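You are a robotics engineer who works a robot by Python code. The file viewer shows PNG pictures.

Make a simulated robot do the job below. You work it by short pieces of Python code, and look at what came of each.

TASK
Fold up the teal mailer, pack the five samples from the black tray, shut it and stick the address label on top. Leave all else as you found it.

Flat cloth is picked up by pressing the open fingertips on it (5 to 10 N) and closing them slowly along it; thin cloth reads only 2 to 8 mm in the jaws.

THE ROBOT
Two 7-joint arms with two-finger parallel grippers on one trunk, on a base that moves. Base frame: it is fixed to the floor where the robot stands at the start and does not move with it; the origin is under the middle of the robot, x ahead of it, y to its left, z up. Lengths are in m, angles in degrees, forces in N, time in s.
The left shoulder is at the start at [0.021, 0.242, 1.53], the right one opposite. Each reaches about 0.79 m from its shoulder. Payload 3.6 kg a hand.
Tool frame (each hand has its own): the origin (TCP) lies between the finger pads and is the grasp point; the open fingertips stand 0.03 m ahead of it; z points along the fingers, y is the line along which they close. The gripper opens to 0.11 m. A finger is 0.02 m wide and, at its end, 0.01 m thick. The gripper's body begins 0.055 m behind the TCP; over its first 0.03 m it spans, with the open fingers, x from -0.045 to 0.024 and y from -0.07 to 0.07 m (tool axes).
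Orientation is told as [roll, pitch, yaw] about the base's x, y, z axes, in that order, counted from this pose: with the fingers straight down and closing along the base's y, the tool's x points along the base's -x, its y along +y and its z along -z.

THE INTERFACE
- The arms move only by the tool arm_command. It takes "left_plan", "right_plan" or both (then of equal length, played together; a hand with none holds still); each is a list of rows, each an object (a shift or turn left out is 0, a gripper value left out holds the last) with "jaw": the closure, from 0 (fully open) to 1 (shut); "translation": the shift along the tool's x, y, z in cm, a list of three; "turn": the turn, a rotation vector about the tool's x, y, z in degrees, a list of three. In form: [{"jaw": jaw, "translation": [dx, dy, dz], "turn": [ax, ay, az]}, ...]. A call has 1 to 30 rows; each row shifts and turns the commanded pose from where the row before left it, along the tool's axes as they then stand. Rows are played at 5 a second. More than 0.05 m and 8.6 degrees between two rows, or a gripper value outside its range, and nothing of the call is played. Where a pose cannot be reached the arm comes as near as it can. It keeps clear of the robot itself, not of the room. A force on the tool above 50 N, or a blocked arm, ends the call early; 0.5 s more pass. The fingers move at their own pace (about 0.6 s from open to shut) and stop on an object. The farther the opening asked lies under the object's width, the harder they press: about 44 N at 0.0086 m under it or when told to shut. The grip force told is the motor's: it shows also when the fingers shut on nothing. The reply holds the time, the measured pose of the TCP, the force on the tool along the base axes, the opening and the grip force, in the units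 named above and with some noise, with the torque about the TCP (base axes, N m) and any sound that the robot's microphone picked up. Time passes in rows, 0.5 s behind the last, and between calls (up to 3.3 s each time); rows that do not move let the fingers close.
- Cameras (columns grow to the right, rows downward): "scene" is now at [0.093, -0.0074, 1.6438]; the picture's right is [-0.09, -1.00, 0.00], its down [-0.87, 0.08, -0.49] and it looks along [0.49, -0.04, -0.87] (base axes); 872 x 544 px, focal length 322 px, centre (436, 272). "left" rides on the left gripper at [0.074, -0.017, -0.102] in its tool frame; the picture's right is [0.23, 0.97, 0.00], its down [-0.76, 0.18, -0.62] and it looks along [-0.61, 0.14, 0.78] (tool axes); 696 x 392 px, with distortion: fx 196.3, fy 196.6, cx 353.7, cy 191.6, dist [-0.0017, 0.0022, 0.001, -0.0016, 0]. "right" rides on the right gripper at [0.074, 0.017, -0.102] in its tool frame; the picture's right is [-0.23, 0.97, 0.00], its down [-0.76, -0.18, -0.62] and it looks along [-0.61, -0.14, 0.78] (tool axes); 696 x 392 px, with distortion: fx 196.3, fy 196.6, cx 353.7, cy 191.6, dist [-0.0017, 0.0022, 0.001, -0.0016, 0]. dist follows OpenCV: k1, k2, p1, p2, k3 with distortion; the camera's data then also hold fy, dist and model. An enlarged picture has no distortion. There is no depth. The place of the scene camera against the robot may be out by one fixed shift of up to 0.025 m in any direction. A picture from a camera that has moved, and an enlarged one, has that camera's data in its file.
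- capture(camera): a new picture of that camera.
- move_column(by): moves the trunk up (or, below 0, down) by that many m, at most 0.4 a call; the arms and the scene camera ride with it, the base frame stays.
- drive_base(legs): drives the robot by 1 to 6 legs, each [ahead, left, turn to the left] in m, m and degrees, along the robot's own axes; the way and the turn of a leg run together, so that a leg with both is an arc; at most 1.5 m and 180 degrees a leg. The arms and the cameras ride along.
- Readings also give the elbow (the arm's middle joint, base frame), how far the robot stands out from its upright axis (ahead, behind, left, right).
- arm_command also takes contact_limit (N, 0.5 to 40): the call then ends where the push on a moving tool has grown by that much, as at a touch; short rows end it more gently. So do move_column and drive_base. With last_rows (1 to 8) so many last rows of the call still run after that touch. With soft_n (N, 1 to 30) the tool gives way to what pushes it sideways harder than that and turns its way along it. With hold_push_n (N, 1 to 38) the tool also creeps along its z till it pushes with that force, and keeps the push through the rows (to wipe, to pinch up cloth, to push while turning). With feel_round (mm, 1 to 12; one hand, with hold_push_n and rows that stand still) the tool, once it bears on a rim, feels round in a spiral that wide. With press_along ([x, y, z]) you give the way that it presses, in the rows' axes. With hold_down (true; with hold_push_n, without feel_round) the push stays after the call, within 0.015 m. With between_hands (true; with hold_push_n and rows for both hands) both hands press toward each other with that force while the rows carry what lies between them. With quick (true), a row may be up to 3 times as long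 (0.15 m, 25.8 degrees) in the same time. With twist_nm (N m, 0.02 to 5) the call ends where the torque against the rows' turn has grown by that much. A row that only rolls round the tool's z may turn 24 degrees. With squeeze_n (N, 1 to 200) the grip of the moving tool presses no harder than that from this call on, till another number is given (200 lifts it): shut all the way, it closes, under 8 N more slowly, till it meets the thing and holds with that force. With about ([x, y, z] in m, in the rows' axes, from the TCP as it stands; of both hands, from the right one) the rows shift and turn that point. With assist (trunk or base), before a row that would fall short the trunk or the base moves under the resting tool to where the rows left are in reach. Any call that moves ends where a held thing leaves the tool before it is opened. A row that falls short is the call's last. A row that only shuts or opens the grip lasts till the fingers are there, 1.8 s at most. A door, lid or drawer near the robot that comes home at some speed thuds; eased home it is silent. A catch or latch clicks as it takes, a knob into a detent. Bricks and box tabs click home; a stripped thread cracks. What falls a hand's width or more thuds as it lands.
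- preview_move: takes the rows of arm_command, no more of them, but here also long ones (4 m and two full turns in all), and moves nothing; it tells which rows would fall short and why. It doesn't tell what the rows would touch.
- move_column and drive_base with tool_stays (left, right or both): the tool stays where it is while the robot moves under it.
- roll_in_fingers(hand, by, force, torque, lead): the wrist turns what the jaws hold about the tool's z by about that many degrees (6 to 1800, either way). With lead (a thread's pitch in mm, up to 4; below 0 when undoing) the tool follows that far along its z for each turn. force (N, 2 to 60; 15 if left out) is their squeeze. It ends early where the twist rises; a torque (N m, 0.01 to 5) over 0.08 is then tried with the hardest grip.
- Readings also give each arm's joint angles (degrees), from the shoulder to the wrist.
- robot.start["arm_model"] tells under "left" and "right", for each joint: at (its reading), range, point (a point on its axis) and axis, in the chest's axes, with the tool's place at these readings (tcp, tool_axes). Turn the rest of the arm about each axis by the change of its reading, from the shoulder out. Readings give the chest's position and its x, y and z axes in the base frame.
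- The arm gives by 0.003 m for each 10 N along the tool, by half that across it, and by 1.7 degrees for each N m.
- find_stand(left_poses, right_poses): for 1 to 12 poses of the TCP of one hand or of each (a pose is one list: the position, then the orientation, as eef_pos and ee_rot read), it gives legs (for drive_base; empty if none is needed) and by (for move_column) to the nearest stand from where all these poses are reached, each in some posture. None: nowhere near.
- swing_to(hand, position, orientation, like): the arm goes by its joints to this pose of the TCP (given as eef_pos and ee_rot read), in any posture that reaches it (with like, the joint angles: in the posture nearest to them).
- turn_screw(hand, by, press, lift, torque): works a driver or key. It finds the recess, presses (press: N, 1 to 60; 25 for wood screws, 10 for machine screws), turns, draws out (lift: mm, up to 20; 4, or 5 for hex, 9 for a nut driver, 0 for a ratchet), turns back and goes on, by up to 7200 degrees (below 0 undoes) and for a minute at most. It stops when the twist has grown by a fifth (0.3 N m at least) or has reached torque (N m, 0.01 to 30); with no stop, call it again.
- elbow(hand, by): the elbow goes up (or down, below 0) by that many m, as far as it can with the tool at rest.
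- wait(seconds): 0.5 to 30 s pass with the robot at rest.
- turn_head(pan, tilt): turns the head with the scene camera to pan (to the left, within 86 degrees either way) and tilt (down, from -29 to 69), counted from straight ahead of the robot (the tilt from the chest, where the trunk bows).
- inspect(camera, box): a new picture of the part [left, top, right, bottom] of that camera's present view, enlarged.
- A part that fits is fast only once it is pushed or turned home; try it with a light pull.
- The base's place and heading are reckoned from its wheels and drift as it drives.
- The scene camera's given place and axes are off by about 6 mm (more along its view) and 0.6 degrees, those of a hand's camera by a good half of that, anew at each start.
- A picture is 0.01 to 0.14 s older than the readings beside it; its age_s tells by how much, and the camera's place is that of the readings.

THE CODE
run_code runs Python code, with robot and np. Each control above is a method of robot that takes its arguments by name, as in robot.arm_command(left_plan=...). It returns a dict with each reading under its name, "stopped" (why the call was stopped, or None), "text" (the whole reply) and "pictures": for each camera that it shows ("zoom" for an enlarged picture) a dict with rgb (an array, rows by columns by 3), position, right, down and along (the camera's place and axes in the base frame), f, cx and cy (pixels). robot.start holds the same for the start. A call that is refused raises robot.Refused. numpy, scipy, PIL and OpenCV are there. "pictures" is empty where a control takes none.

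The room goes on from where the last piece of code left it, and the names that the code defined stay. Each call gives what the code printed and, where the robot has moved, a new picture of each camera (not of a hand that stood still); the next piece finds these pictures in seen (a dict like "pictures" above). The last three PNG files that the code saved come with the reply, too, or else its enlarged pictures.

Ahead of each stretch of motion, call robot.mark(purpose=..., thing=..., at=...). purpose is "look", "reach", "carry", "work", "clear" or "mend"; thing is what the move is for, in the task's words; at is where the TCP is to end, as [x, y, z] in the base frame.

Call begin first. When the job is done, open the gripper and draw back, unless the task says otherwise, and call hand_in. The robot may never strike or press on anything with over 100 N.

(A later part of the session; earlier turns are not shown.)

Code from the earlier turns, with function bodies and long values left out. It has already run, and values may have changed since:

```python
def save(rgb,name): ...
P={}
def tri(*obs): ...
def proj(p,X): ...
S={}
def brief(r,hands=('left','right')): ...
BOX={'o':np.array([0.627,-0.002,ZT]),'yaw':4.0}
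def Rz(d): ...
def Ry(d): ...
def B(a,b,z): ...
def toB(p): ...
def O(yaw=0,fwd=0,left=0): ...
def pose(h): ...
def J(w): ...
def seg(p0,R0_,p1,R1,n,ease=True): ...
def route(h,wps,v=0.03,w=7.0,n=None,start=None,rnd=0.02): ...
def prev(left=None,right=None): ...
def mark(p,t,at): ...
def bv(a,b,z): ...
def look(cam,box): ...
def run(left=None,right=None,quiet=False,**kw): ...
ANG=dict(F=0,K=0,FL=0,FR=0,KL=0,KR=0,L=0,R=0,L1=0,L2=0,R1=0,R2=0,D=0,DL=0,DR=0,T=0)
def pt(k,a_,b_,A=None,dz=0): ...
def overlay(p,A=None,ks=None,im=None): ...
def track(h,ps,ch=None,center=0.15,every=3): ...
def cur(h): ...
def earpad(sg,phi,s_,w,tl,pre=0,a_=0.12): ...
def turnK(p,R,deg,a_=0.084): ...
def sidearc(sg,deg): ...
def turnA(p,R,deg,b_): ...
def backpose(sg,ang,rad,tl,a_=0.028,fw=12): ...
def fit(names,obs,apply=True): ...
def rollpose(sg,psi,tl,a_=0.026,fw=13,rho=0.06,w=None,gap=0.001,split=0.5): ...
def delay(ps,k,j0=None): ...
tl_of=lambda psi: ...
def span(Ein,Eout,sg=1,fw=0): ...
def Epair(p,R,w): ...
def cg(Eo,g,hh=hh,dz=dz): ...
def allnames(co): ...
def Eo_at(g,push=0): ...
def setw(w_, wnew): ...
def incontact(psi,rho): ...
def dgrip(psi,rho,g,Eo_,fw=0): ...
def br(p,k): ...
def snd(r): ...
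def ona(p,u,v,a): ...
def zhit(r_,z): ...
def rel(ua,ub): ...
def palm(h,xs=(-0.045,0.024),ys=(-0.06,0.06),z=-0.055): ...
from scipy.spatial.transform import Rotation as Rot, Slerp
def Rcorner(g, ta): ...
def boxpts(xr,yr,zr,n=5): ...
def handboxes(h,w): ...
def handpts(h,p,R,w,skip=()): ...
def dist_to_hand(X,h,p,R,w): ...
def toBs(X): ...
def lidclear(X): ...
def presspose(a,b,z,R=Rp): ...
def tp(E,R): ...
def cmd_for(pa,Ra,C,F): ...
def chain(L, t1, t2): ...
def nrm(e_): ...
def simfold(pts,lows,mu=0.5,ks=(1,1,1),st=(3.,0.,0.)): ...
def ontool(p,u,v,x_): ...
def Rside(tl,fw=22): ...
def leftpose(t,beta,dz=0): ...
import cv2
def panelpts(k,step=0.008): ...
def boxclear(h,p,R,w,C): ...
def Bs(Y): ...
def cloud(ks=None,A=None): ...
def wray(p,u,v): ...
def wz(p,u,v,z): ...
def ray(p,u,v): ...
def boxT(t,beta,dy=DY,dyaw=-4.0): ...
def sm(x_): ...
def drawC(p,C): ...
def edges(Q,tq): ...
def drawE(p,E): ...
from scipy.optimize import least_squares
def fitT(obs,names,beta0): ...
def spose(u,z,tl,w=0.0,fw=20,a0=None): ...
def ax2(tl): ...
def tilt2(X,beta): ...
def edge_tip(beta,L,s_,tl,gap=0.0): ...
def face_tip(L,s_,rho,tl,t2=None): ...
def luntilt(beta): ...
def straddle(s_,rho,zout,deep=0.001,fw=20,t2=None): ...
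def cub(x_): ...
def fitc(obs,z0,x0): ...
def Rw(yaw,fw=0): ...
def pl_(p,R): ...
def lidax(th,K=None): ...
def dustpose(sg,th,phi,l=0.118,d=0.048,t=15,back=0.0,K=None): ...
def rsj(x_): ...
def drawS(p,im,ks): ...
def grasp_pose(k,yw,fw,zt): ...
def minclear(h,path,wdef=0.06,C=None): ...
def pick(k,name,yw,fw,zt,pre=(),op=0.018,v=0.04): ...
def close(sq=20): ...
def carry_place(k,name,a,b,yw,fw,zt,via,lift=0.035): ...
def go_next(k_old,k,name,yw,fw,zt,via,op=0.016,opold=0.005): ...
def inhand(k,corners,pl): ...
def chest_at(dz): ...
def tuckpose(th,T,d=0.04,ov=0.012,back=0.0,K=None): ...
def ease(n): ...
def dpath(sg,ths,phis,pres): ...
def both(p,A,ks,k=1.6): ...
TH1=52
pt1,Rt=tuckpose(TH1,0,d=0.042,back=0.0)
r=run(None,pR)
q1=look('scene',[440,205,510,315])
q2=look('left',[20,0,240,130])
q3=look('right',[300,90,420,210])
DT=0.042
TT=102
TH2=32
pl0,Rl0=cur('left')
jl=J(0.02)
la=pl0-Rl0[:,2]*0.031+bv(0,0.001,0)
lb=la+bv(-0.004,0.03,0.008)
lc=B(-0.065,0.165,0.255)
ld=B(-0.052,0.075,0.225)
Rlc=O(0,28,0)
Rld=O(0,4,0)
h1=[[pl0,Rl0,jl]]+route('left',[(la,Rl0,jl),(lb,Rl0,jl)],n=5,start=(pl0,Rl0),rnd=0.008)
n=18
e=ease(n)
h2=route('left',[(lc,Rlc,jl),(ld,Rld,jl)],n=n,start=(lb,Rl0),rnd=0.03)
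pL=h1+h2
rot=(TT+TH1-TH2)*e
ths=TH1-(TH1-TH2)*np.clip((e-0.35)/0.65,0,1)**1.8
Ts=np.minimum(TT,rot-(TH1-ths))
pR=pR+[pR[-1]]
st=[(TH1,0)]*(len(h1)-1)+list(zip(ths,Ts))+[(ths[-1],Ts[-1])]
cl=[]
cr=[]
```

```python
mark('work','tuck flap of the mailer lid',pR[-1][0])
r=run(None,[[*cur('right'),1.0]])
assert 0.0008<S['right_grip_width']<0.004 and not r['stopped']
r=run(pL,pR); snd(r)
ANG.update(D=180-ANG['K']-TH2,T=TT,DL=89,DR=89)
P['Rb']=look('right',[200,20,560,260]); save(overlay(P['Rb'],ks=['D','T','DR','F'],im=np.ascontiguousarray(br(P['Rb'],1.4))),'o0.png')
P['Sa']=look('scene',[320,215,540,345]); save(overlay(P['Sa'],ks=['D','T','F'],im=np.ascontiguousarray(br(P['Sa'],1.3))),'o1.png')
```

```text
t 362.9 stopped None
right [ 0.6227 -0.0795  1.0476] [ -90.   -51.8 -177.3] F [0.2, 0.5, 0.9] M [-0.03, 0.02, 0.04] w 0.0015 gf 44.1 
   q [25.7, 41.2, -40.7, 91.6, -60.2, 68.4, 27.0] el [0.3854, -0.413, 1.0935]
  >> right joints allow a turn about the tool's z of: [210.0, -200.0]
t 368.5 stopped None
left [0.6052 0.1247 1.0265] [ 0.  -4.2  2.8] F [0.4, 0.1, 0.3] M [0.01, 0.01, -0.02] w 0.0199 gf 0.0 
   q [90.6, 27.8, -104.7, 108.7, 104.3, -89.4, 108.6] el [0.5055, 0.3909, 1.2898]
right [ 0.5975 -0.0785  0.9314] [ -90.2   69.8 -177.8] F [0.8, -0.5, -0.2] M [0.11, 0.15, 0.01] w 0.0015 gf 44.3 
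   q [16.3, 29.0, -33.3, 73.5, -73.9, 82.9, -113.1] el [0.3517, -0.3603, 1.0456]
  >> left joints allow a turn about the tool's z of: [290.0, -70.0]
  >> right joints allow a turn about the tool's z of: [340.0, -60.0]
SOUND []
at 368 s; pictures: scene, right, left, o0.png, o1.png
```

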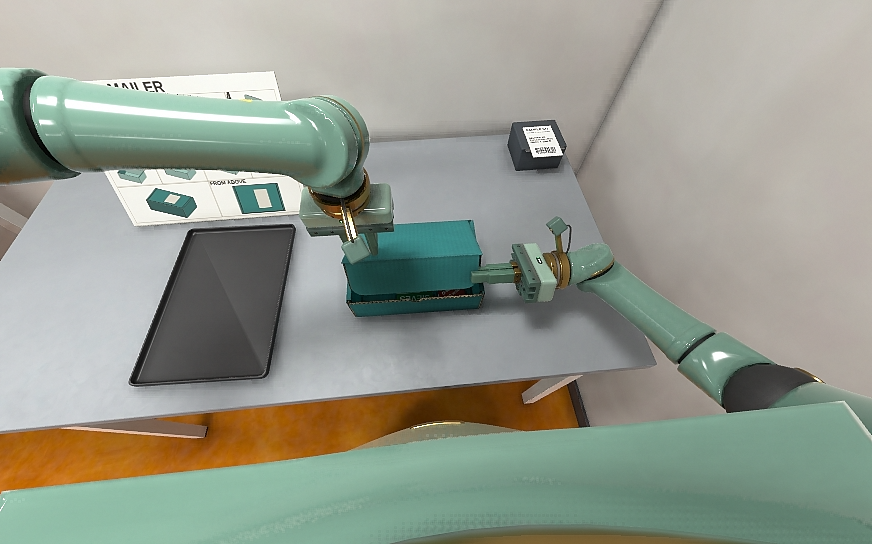

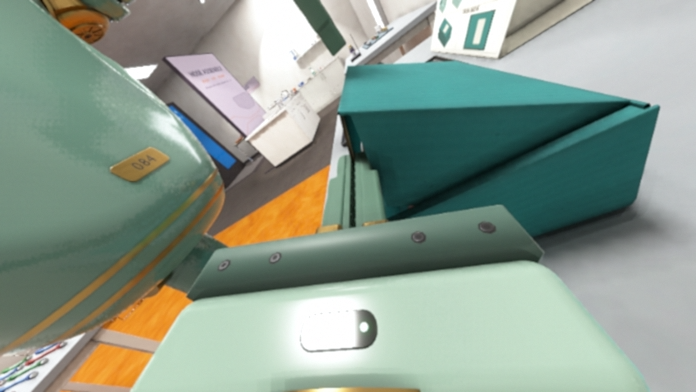

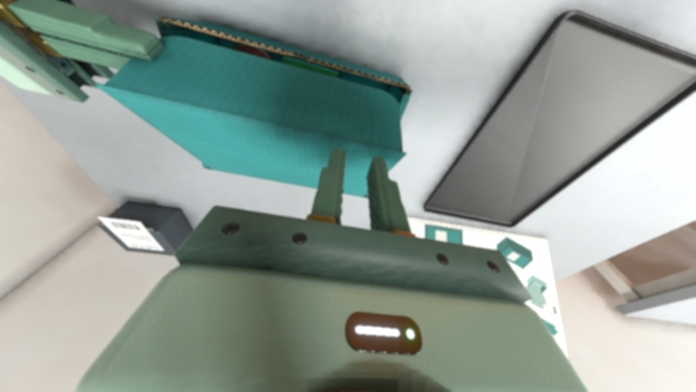

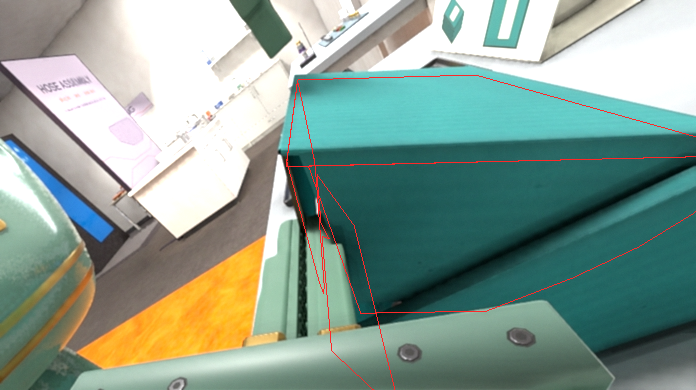

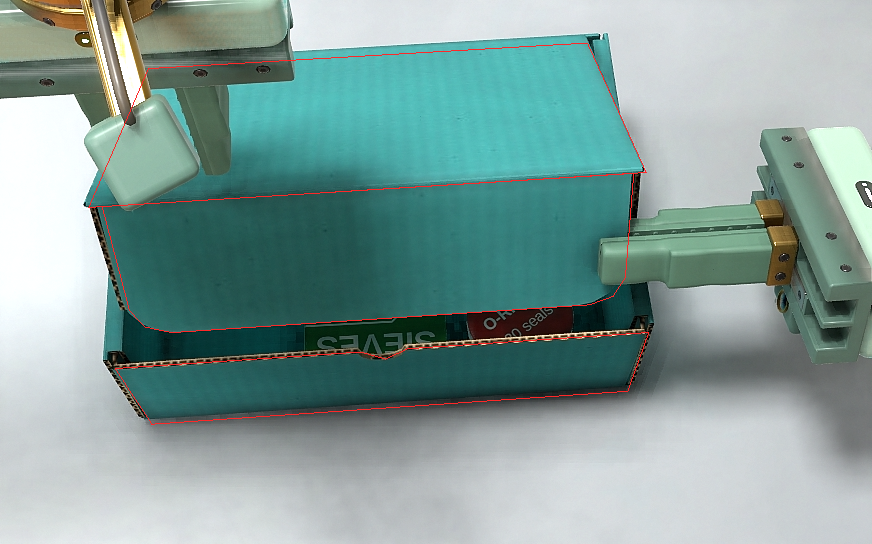

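```python
P['Rc']=look('right',[520,60,696,240]); save(overlay(P['Rc'],ks=['D','K','R'],im=np.ascontiguousarray(br(P['Rc'],1.6))),'o0.png')
P['Ld']=look('left',[90,0,430,190]); save(overlay(P['Ld'],ks=['D','T','F'],im=np.ascontiguousarray(br(P['Ld'],1.4))),'o1.png')
P['Rd']=look('right',[300,50,450,230]); save(br(P['Rd'],1.7),'o2.png')
```

```text
at 368 s; pictures: o0.png, o1.png, o2.png
```

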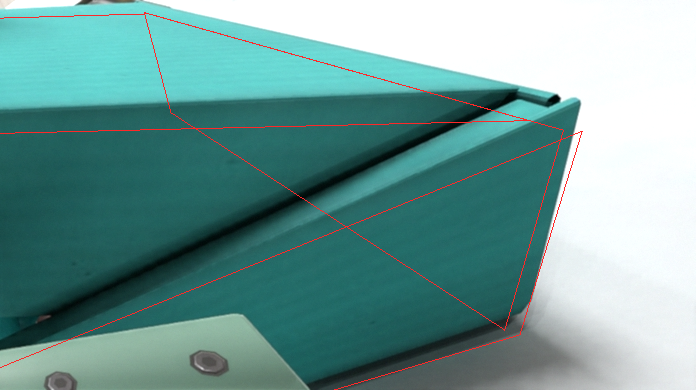

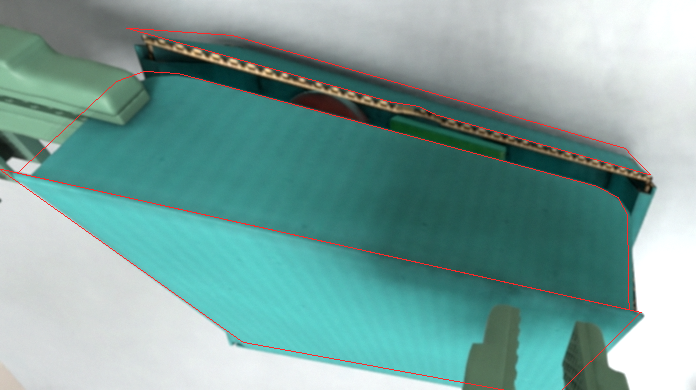

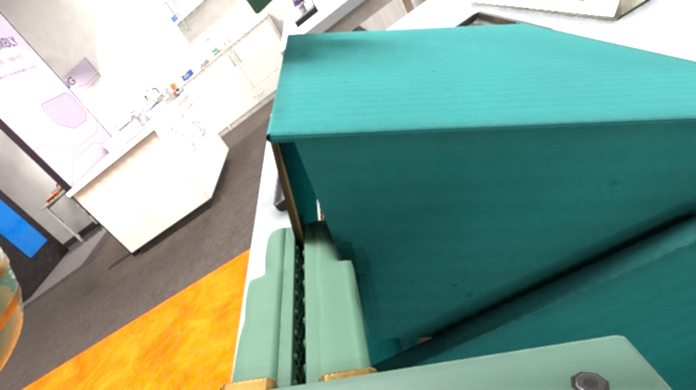

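```python
obs=[(P['Rc'],'D',0.1655,-0.1175,519,89),(P['Rc'],'R',0.0855,-0.21,580,99),(P['Rc'],'R',0.0855,-0.128,524,313),
(P['Rd'],'D',0.3305,-0.1175,270,138),(P['Rd'],'D',0.3305,0.1175,290,36),
(P['Ld'],'D',0.3305,0.1175,643,315),(P['Ld'],'D',0.3305,-0.1175,10,174),(P['Ld'],'D',0.1655,-0.1175,232,344),(P['Ld'],'F',-0.165,0.125,650,181),(P['Ld'],'F',-0.165,-0.125,146,39),
(P['Ld'],'T',0.4055,-0.092,180,74),(P['Ld'],'T',0.4055,0.092,592,185),
(P['Sa'],'D',0.3305,0.1175,88,206),(P['Sa'],'D',0.3305,-0.1175,642,170),(P['Sa'],'D',0.1655,-0.1175,587,37),(P['Sa'],'F',-0.165,0.125,117,367),(P['Sa'],'F',-0.165,-0.125,645,328),(P['Sa'],'T',0.4055,0.092,175,332),(P['Sa'],'T',0.4055,-0.092,583,304)]
def fit6(obs,names=('da','db','dyaw','pit','D','T'),cams=('left','right')):
    x0=[ANG.get(n,0.01) for n in names]+[0.01]*(3*len(cams))
    def model(x):
        d=dict(zip(names,x)); A=dict(ANG); A.update({k:v for k,v in d.items() if k in ANG})
        def W(k,a,b,dz=0):
            q=pt(k,a,b,A,dz)-[-0.085,0,0]; q=Ry(-d.get('pit',0))@q+[-0.085,0,0]
            q=Rz(d.get('dyaw',0))@q+np.array([d.get('da',0),d.get('db',0),0])/1000
            return B(*q)
        return W,A,d
    def f(x):
        W,A,d=model(x); out=[]; sh=np.reshape(x[len(names):],(-1,3))
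        for o in obs:
            X=W(o[1],o[2],o[3],o[6] if len(o)>6 else 0)
            if o[0]['cam'] in cams: X=X-sh[cams.index(o[0]['cam'])]/1000
            out+=list((proj(o[0],X)-o[4:6])/o[0]['f']*np.linalg.norm(X-o[0]['position'])*1000)
        return np.r_[out,sh.ravel()*0.7]
    s_=least_squares(f,x0,loss='soft_l1'); W,A,d=model(s_.x)
    print({k:round(float(v),1) for k,v in d.items()},s_.x[len(names):].round(1),'res',s_.fun.round(1)); return W,A,d
W,A,d=fit6(obs)
print('lid angle in box',180-A['K']-A['D'],'tip',toB(W('T',0.4055,0)).round(4),'wall top',toB(W('F',-0.165,0.05)).round(4),'hinge',toB(W('D',0.1655,0)).round(4),'crease',toB(W('D',0.3305,0)).round(4), 'planned crease',pt('D',0.3305,0).round(4),pt('T',0.4055,0).round(4))
```

```text
{'da': 3.9, 'db': 0.7, 'dyaw': -0.1, 'pit': 1.4, 'D': 58.2, 'T': 98.9} [-1.5 -0.9  2.6  0.2 -3.2 -1.9] res [ 2.8  1.3 -0.9  0.5  0.3 -1.1 -0.1  0.5 -0.4 -0.7 -0.6  0.3 -0.4  0.
 11.5  2.7 -0.6 -0.2 -6.5 -0.8  7.6  0.4  0.5 -0.8 -1.1 -0.9  1.2 -0.2
 -0.4 -1.  -1.8 -1.3  0.5  0.5  0.7  0.6 -1.7  1.3 -1.  -0.6  1.8  0.1
 -2.3 -1.3]
lid angle in box 32.447233095709954 tip [-0.0829  0.0008  0.1023] wall top [-0.0866  0.0508  0.0819] hinge [0.0867 0.0006 0.0868] crease [-0.0547  0.0007  0.1718] planned crease [-0.055  0.     0.17 ] [-0.0807  0.      0.0996]
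at 368 s; pictures: none, as the robot has not moved
```

```python
c_now=W('D',0.3305,0); psi_now=(180-A['K']-A['D']-d['pit'])-A['T']; hand_now=cur('right')
BOX['o']=B(0.0039,0.0007,0)
def tuck2(th,T,pre=0.001):
    Hh,ul,nn=lidax(th); c=Hh+0.165*ul+bv(1,0,0)*pre
    c=c+bv(0,1,0)*((c_now-c)@bv(0,1,0))
    Q=Rot.from_rotvec(bv(0,1,0)*np.radians((th-T)-psi_now)).as_matrix()
    return c+Q@(hand_now[0]-c_now),Q@hand_now[1]
print(np.round(toB(tuck2(28,102)[0]),4),np.round(toB(tuckpose(28,105,d=DT)[0]),4),Rot.from_matrix(tuck2(28,102)[1].T@tuckpose(28,105,d=DT)[1]).magnitude()*57.3)
n=6; TH3=28
pR=seg(*cur('right'),*tuck2(TH3,102),n)
pL=route('left',[(B(-0.027,0.005,0.163+0.03),O(0,0,0))],n=n,start=cur('left'))
for a,t_ in zip(pL,np.linspace(32.4,TH3,n)): print(boxclear('left',a[0],a[1],0.02,cloud(['D'],dict(ANG,D=180-ANG['K']-t_))),end=' ')
pv=prev(pL,pR); assert 'every row' in pv['text']
mark('work','tuck flap of the mailer lid',pR[-1][0])
r=run(pL,pR); snd(r)
ANG.update(D=180-ANG['K']-TH3,T=102)
P['Rc']=look('right',[320,40,696,250]); save(overlay(P['Rc'],ks=['D','R'],im=np.ascontiguousarray(br(P['Rc'],1.6))),'o0.png')
P['Ld']=look('left',[130,0,530,150]); save(br(P['Ld'],1.4),'o1.png')
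P['Sa']=look('scene',[335,235,505,335]); save(overlay(P['Sa'],ks=['D','T','F'],im=np.ascontiguousarray(br(P['Sa'],1.3))),'o2.png')
```

```text
[-0.07   -0.1307  0.1175] [-0.0702 -0.13    0.1191] 0.9117778292664773
(0.02, 'D', 'f1') (0.016, 'D', 'f1') (0.014, 'D', 'f1') (0.014, 'D', 'f2') (0.014, 'D', 'f1') (0.014, 'D', 'f1') preview: every row is in reach
t 370.1 stopped None
left [0.6355 0.0566 0.9961] [-0.1 -0.2  2.7] F [-0.5, 0.1, 0.4] M [-0.01, -0.01, 0.04] w 0.0199 gf 0.1 
   q [85.9, 13.1, -103.4, 89.0, 108.8, -89.0, 102.9] el [0.5303, 0.3142, 1.2633]
right [ 0.5998 -0.0796  0.9182] [ -89.9   75.8 -177.2] F [-0.9, -0.5, -0.2] M [0.03, 0.29, 0.11] w 0.0015 gf 44.5 
   q [17.7, 27.5, -34.0, 68.8, -74.6, 85.1, -122.3] el [0.3608, -0.3562, 1.0446]
  >> left joints allow a turn about the tool's z of: [280.0, -90.0]
  >> right joints allow a turn about the tool's z of: [350.0, -50.0]
SOUND []
at 370 s; pictures: scene, right, left, o0.png, o1.png, o2.png
```

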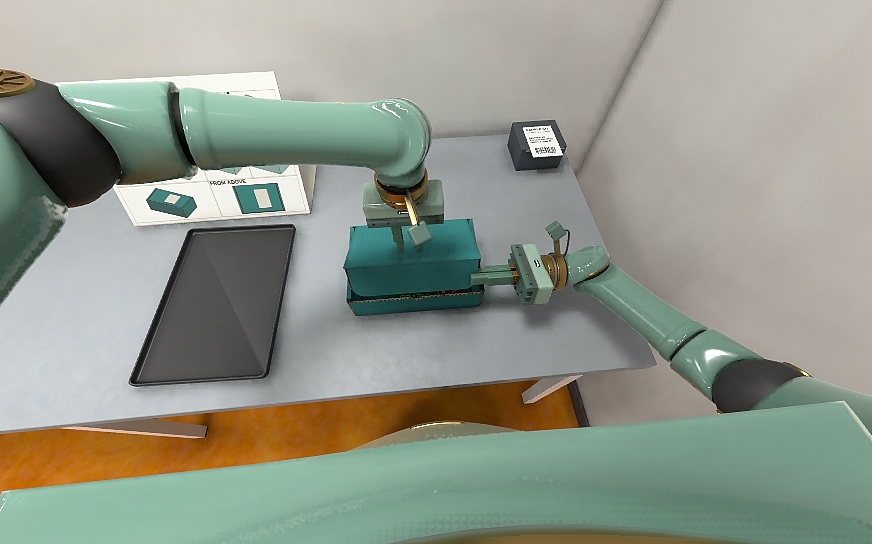

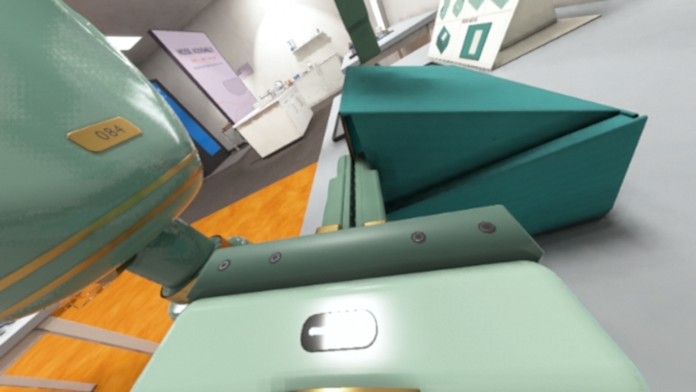

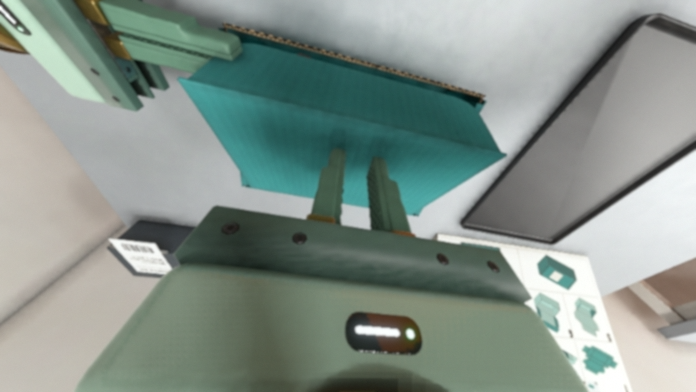

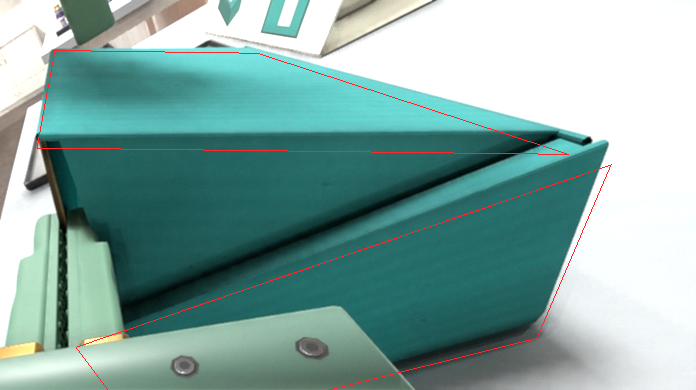

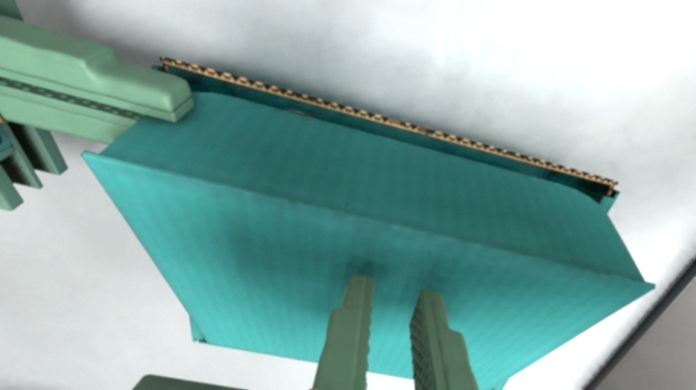

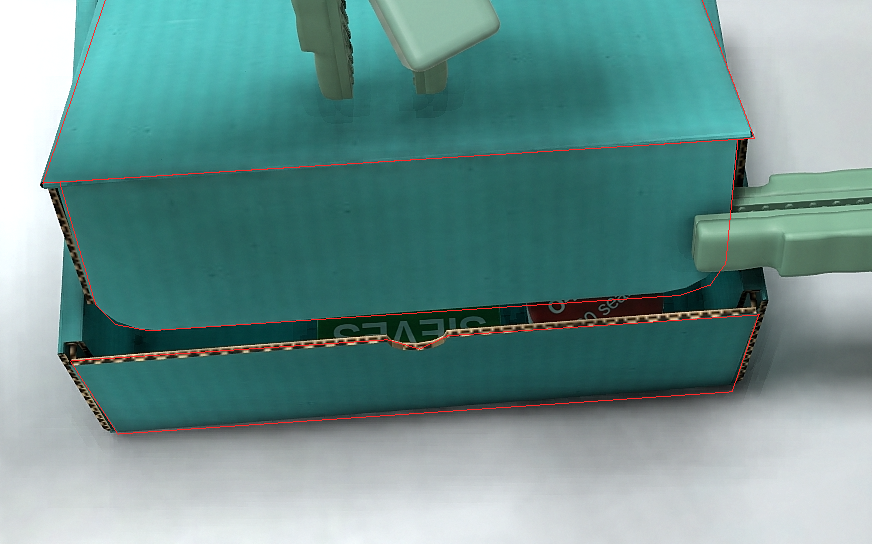

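```python
TH4=20.8
pR=[[*tuck2(t_,T_),None] for t_,T_ in ((27,102),(25.5,102),(24,101.5),(22.7,100.7),(21.6,100),(TH4,99.5))]
pL=seg(*cur('left'),B(-0.027,0.005,0.1315+0.03),O(0,0,0),6,ease=False)
pv=prev(pL,pR); assert 'every row' in pv['text']
mark('work','tuck flap of the mailer lid',pR[-1][0])
r=run(pL,pR,contact_limit=7); snd(r)
ANG.update(D=180-ANG['K']-TH4,T=99.5)
P['Rc']=look('right',[320,40,696,250]); save(overlay(P['Rc'],ks=['D','R'],im=np.ascontiguousarray(br(P['Rc'],1.6))),'o0.png')
P['Ld']=look('left',[130,0,560,170]); save(br(P['Ld'],1.4),'o1.png')
P['Sa']=look('scene',[335,225,515,335]); save(br(P['Sa'],1.3),'o2.png')
```

```text
preview: every row is in reach
t 371.8 stopped None
left [0.6373 0.0572 0.9626] [-0.1 -0.3  2.6] F [0.6, -0.3, -0.6] M [0.0, -0.01, -0.01] w 0.0199 gf 0.4 
   q [82.0, 12.4, -104.2, 85.9, 104.6, -86.2, 100.5] el [0.526, 0.3118, 1.2425]
right [ 0.5951 -0.0799  0.8994] [ -90.7   80.3 -178.1] F [0.9, -0.4, 0.4] M [0.04, 0.18, -0.02] w 0.0015 gf 43.9 
   q [17.8, 26.0, -34.7, 64.3, -74.8, 86.9, -131.1] el [0.3632, -0.3489, 1.039]
  >> left joints allow a turn about the tool's z of: [270.0, -90.0]
  >> right joints allow a turn about the tool's z of: [350.0, -40.0]
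SOUND []
at 372 s; pictures: scene, right, left, o0.png, o1.png, o2.png
```

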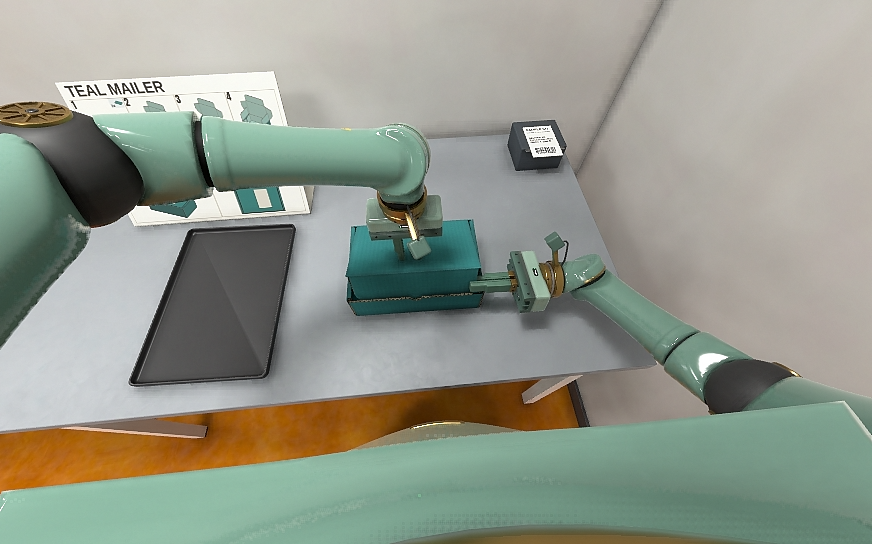

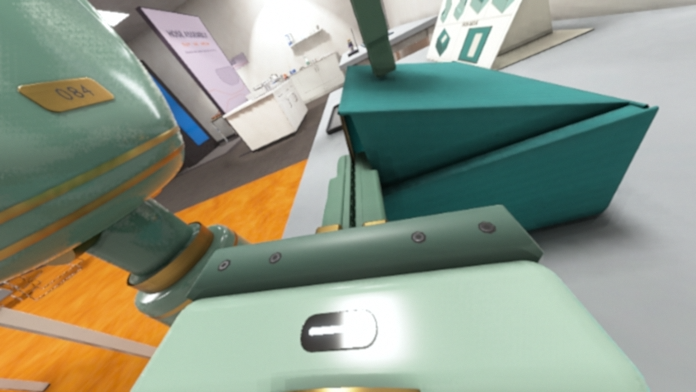

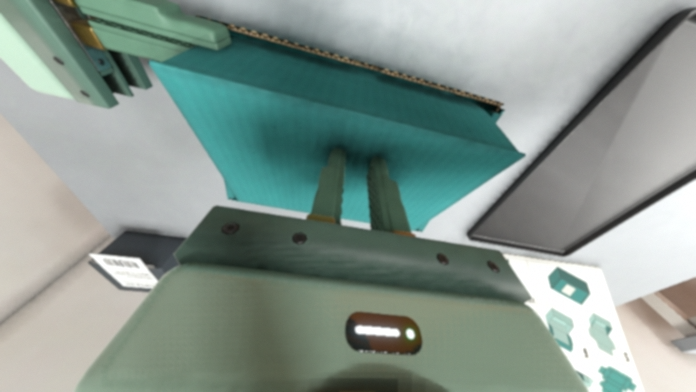

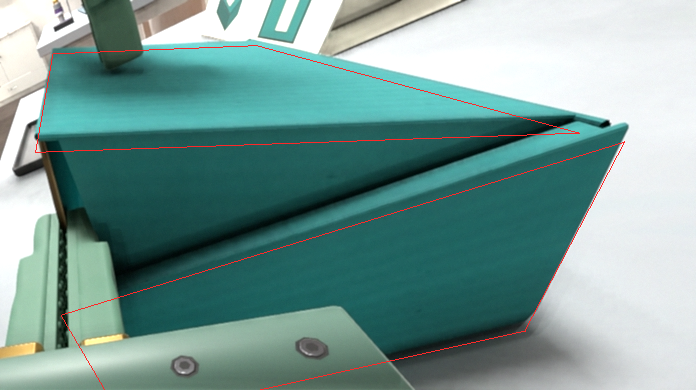

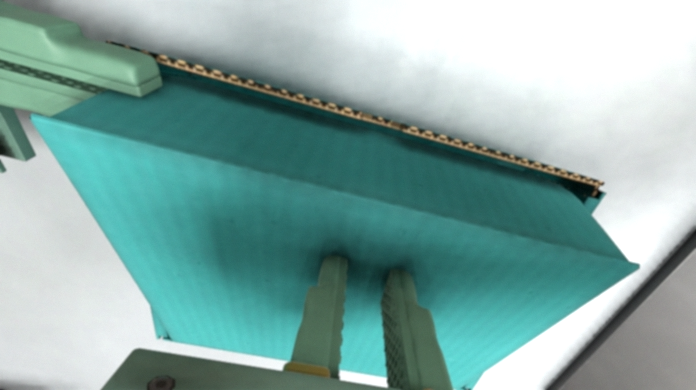

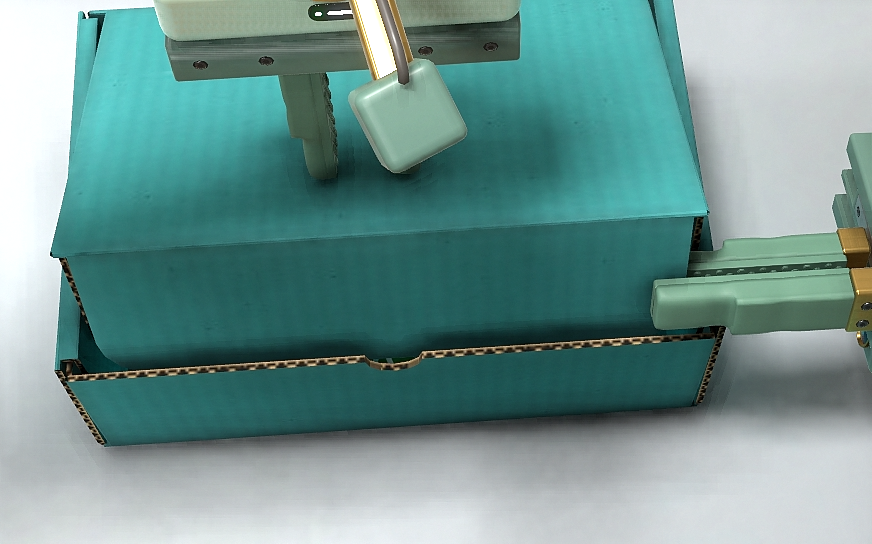

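```python
pr0,Rr0=cur('right'); pl0,Rl0=cur('left'); jr=J(0.0075)
out=-bv(1,0,0)*0.0015
pR=[[pr0,Rr0,None],[pr0+out,Rr0,jr],[pr0+out,Rr0,jr]]+[[pr0+out+bv(0,-1,0)*s+[0,0,z],Rr0,jr] for s,z in ((0.008,0),(0.02,0),(0.036,0.002),(0.05,0.006))]
pL=[[pl0-[0,0,0.0025],Rl0,None]]*len(pR)
pv=prev(pL,pR); assert 'every row' in pv['text']
mark('clear','tuck flap of the mailer lid',pR[-1][0])
r=run(pL,pR); snd(r)
assert not r['stopped']
q=look('scene',[335,225,515,335]); save(br(q,1.3),'o0.png')
q=look('left',[130,0,560,170]); save(br(q,1.4),'o1.png')
```

```text
preview: every row is in reach
t 373.6 stopped None
left [0.6361 0.0561 0.9613] [-0.2 -0.2  2.7] F [0.2, -0.9, 2.6] M [0.0, 0.02, 0.0] w 0.0199 gf 0.0 
   q [81.7, 12.1, -104.2, 85.4, 104.4, -86.0, 100.4] el [0.528, 0.3075, 1.2364]
right [ 0.595  -0.1314  0.9048] [ -90.6   80.8 -178.1] F [0.2, 0.1, -0.4] M [-0.02, 0.0, 0.02] w 0.0078 gf 0.1 
   q [17.5, 31.4, -33.8, 63.6, -73.2, 92.7, -135.2] el [0.3613, -0.3739, 1.0495]
  >> left joints allow a turn about the tool's z of: [270.0, -90.0]
  >> right joints allow a turn about the tool's z of: [320.0, -30.0]
SOUND []
at 374 s; pictures: scene, right, o0.png, o1.png
```

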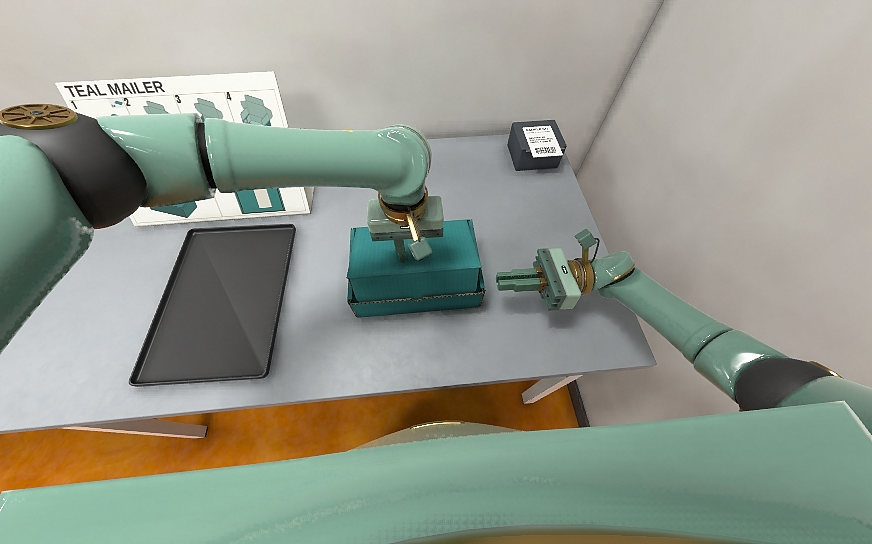

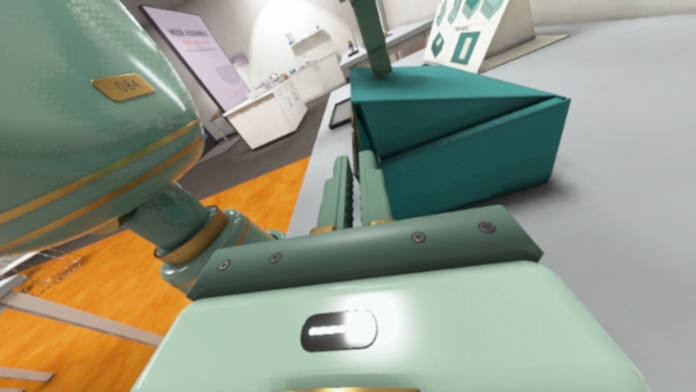

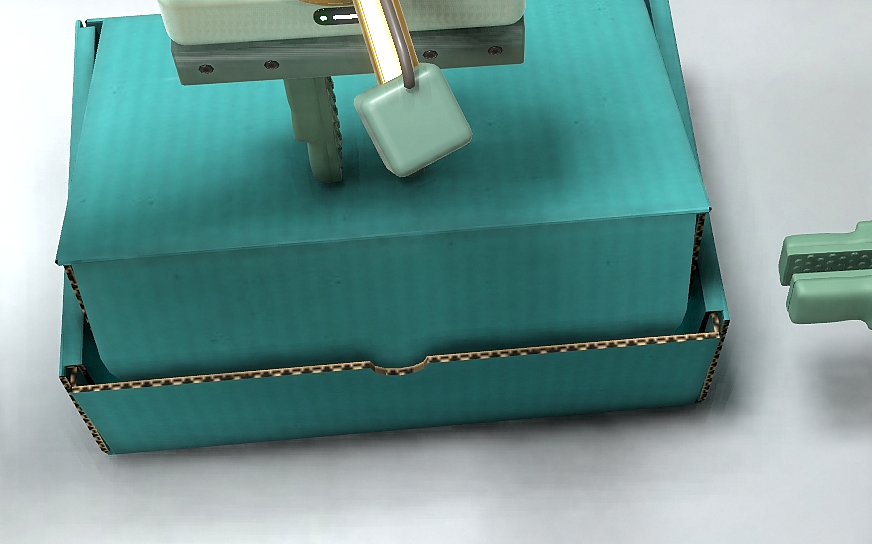

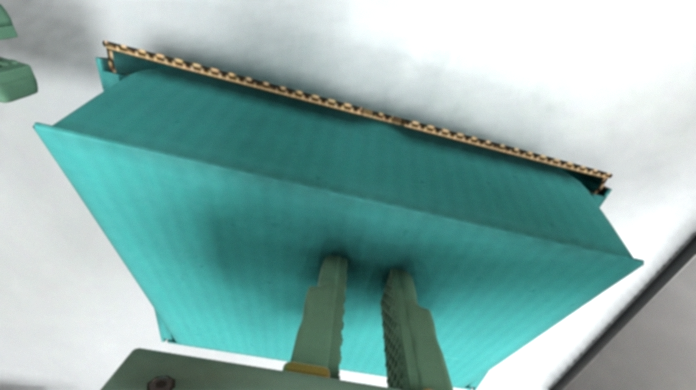

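```python
pl0,Rl0=cur('left'); b0=toB(pl0)
hz=np.array([0.0849,0.0823]); c0_=np.array([b0[0]-0.009,b0[2]-0.03]); r_=np.linalg.norm(c0_-hz); t0_=np.arctan2(c0_[1]-hz[1],hz[0]-c0_[0]); print(b0,r_,np.degrees(t0_))
t1_=np.arcsin((0.0795-hz[1])/r_)
pL=[]
for f_ in (0.14,0.32,0.5,0.66,0.78,0.87,0.93,0.97,1.0):
    t=t0_+(t1_-t0_)*f_; pL.append([B(hz[0]-r_*np.cos(t)+0.009,b0[1],hz[1]+r_*np.sin(t)+0.03),Rl0,None])
mark('work','mailer lid',pL[-1][0])
r=run(pL,None,contact_limit=18); snd(r); print(toB(pose('left')[0]))
P['Sa']=look('scene',[330,215,510,335]); save(br(P['Sa'],1.3),'o0.png')
P['Rc']=look('right',[320,50,620,230]); save(br(P['Rc'],1.6),'o1.png')
```

```text
[-0.027  0.005  0.159] 0.1296059412218437 21.12003314137915
t 376.4 stopped None
left [0.628  0.056  0.9124] [-0.1 -0.3  2.7] F [-1.1, 0.7, 2.3] M [0.02, -0.03, 0.01] w 0.0199 gf 0.5 
   q [75.9, 10.7, -105.8, 81.3, 98.1, -81.8, 98.3] el [0.5204, 0.3012, 1.2108]
  >> left joints allow a turn about the tool's z of: [270.0, -90.0]
SOUND []
[-0.0367362   0.00368989  0.1121    ]
at 376 s; pictures: scene, left, o0.png, o1.png
```

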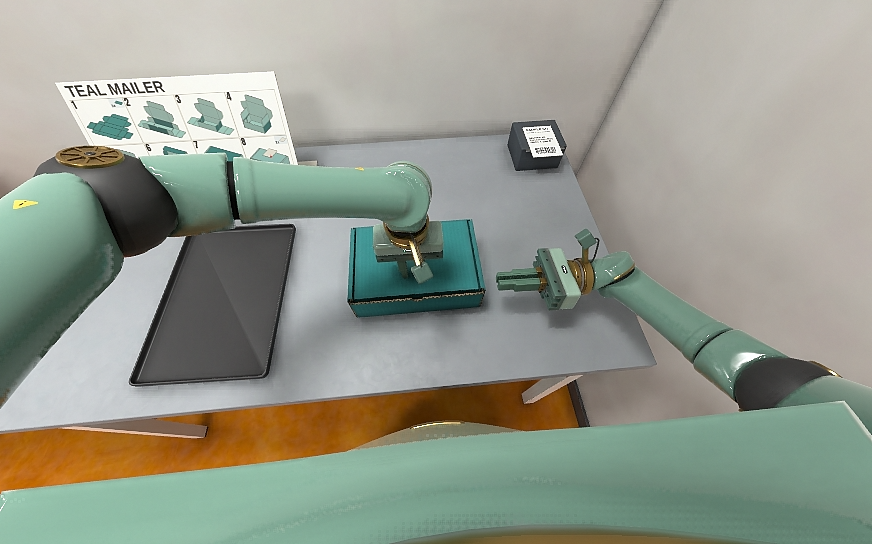

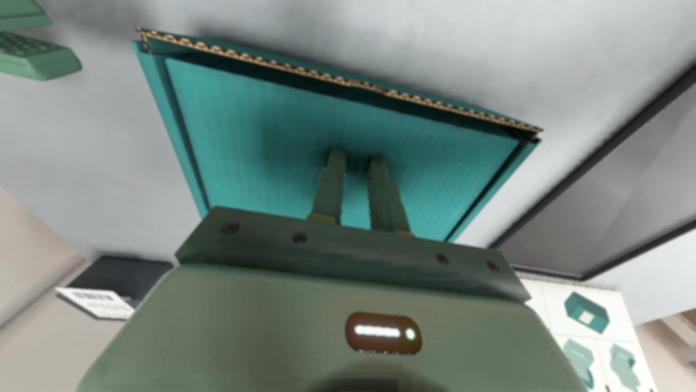

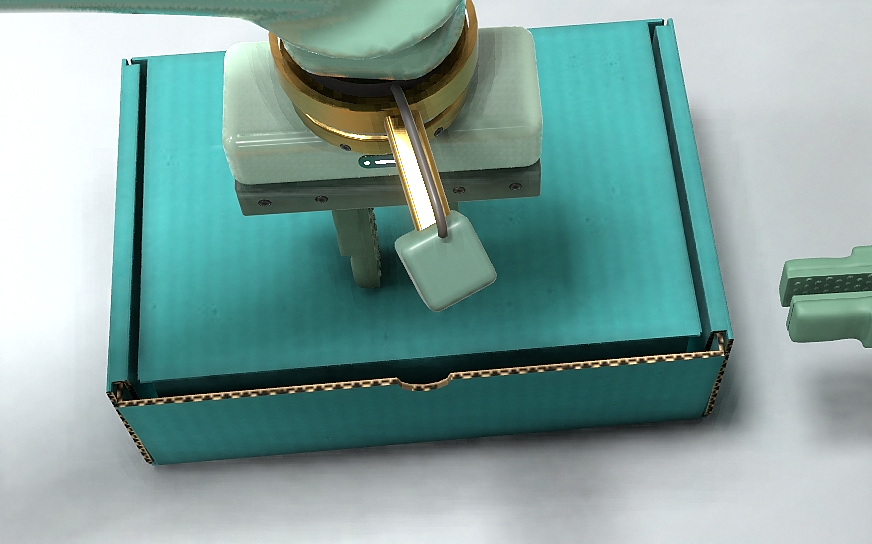

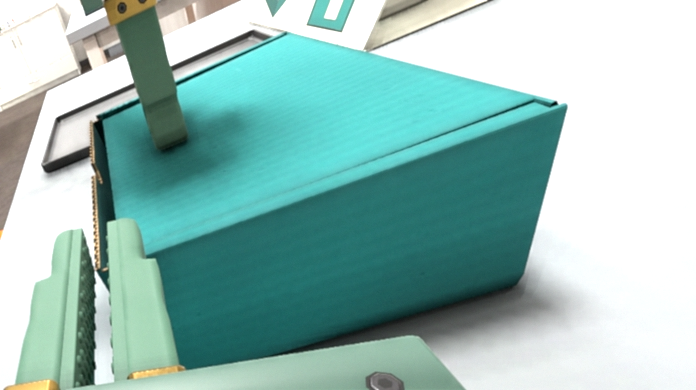

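```python
P['Sl2']=look('scene',[492,108,592,180]); save(br(P['Sl2'],1.2),'o0.png')
P['Ll2']=look('left',[40,240,190,330]); save(br(P['Ll2'],1.3),'o1.png')
save(np.vstack([cv2.resize(np.array(P['Slab']['rgb']),(696,434)),np.array(P['Rlab']['rgb'])]),'o2.png')
print(P['Slab']['position'],P['Rlab']['position'],P['Ll2']['position'],P['Sl2']['position'])
```

```text
[0.32170795 0.02147347 1.41580454] [ 0.55176345 -0.21918242  1.03532614] [0.55439701 0.03267623 1.01139938] [0.31890761 0.02117347 1.4259051 ]
at 376 s; pictures: o0.png, o1.png, o2.png
```

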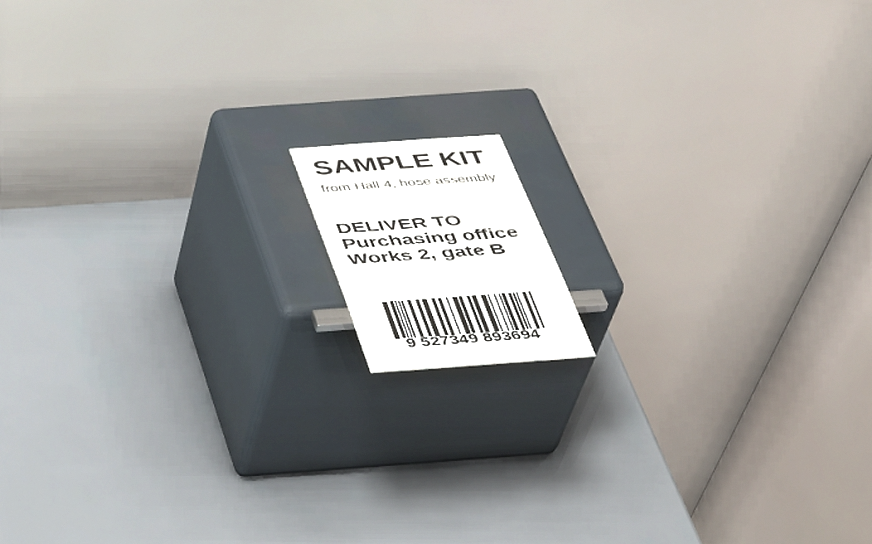

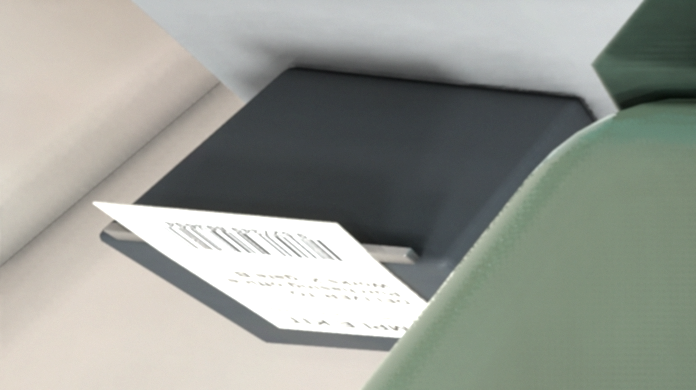

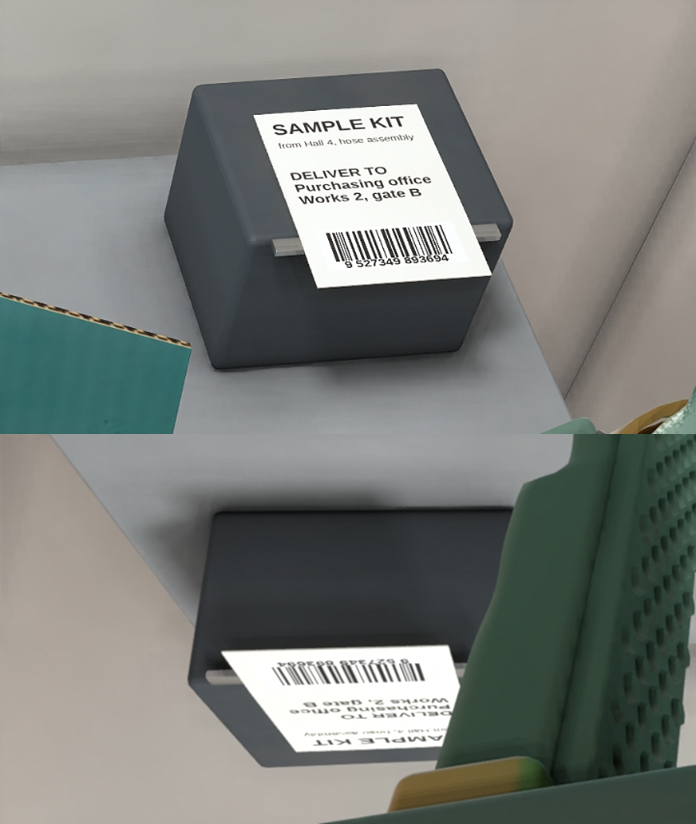

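```python
def T_(l): 
    r=tri(l) ; return r
S2,L2,R2=P['Sl2'],P['Ll2'],P['Rlab']
pts=dict(nl=[(S2,371,374),(L2,336,222),(R2,449,646-434)],nr=[(S2,596,357),(L2,93,201),(R2,221,651-434)],fr=[(S2,499,134),(L2,282,329),(R2,298,752-434)],
 barl=[(S2,314,322),(L2,416,256)],dfl=[(S2,240,476),(L2,585,97)],dfr=[(S2,554,452),(L2,290,67),(R2,214,511-434)])
for k,v in pts.items():
    try: print(k,tri(v))
    except Exception as e: print(k,tri(*v))
q=look('scene',[130,140,320,230]); save(q['rgb'],'o0.png')
print([k for k in P])
```

```text
nl (array([ 0.9622, -0.2403,  0.87  ]), [0.0017, 0.0019, 0.0021])
nr (array([ 0.9701, -0.3176,  0.8689]), [0.0018, 0.0018, 0.0021])
fr (array([ 1.0843, -0.3074,  0.8709]), [0.0024, 0.0022, 0.0023])
barl (array([ 0.9941, -0.2284,  0.8652]), [0.0014, 0.0014])
dfl (array([ 1.0047, -0.2212,  0.7883]), [0.002, 0.002])
dfr (array([ 1.0078, -0.3363,  0.7938]), [0.0021, 0.0016, 0.002])
['zl', 'zr', 'zs', 's1', 's2', 'r1', 'f1', 'f2', 'f3', 'sfull', 'base', 'p1left', 'p1right', 'p1scene', 'Ascene', 'Ascenetray', 'Aright', 'Aleft', 'Alefttray', 'Bscene', 'Bscene2', 'Bright', 'Bleft', 'Bleft2', 'wr', 'ws', 'w150', 'e1', 'e2', 'e3', 'z1', 'z2', 'z3', 'n_scene', 'n_left', 'n_right', 'nl', 'ns', 'nl2', 'nr', 'nl3', 'ns2', 'ta', 'tb', 'tc', 'before', 'wall', 'tray', 'Ltray', 'Rbox', 'Rlab', 'Slab', 'Sbox', 'Sfull', 'low', 'pl', 'Slid', 'Ra', 'La', 'Sa', 'Lb', 'Rb', 'Lc', 'Rc', 'Sl', 'Sr', 'Sb', 'Ld', 'Rd', 'Sl2', 'Ll2']
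at 376 s; pictures: o0.png
```

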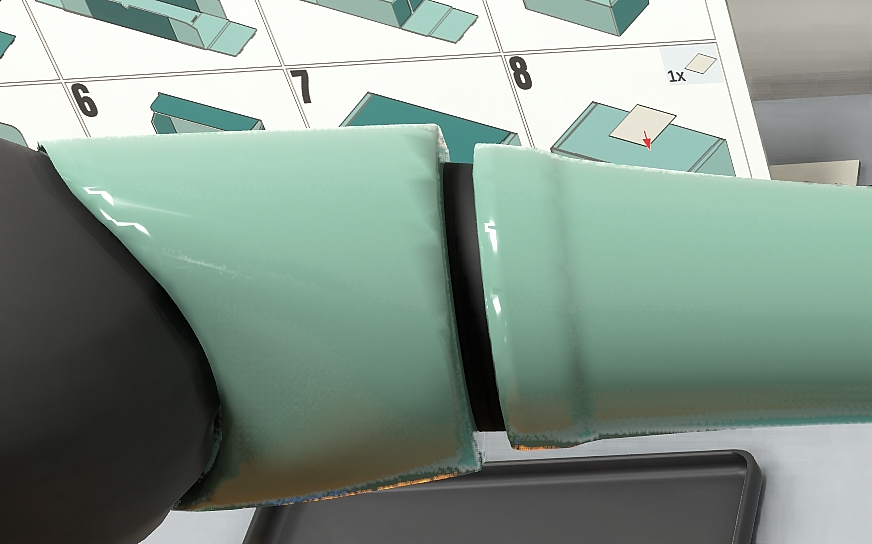

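```python
ks=[k for k in P if isinstance(P[k],dict) and 'rgb' in P[k]]
ims=[]
for k in ks:
    im=cv2.resize(np.array(P[k]['rgb']),(170,106)); cv2.putText(im,k,(2,12),0,0.45,(255,0,0),1); ims.append(im)
while len(ims)%9: ims.append(np.zeros_like(ims[0]))
save(np.vstack([np.hstack(ims[i:i+9]) for i in range(0,len(ims),9)]),'o0.png')
import os; print([f for f in os.listdir('.') if f.endswith('.png')])
```

```text
['n_scene.png', 'r1.png', 'f3.png', 'a.png', 'base.png', 'o0.png', 'c.png', 'f2.png', 's2.png', 'n_left.png', 's1.png', 'o1.png', 'pl.png', 'zr.png', 'o2.png', 'f1.png', 'zl.png', 'zs.png', 'sfull.png', 'n_right.png', 'b.png']
at 376 s; pictures: o0.png
```

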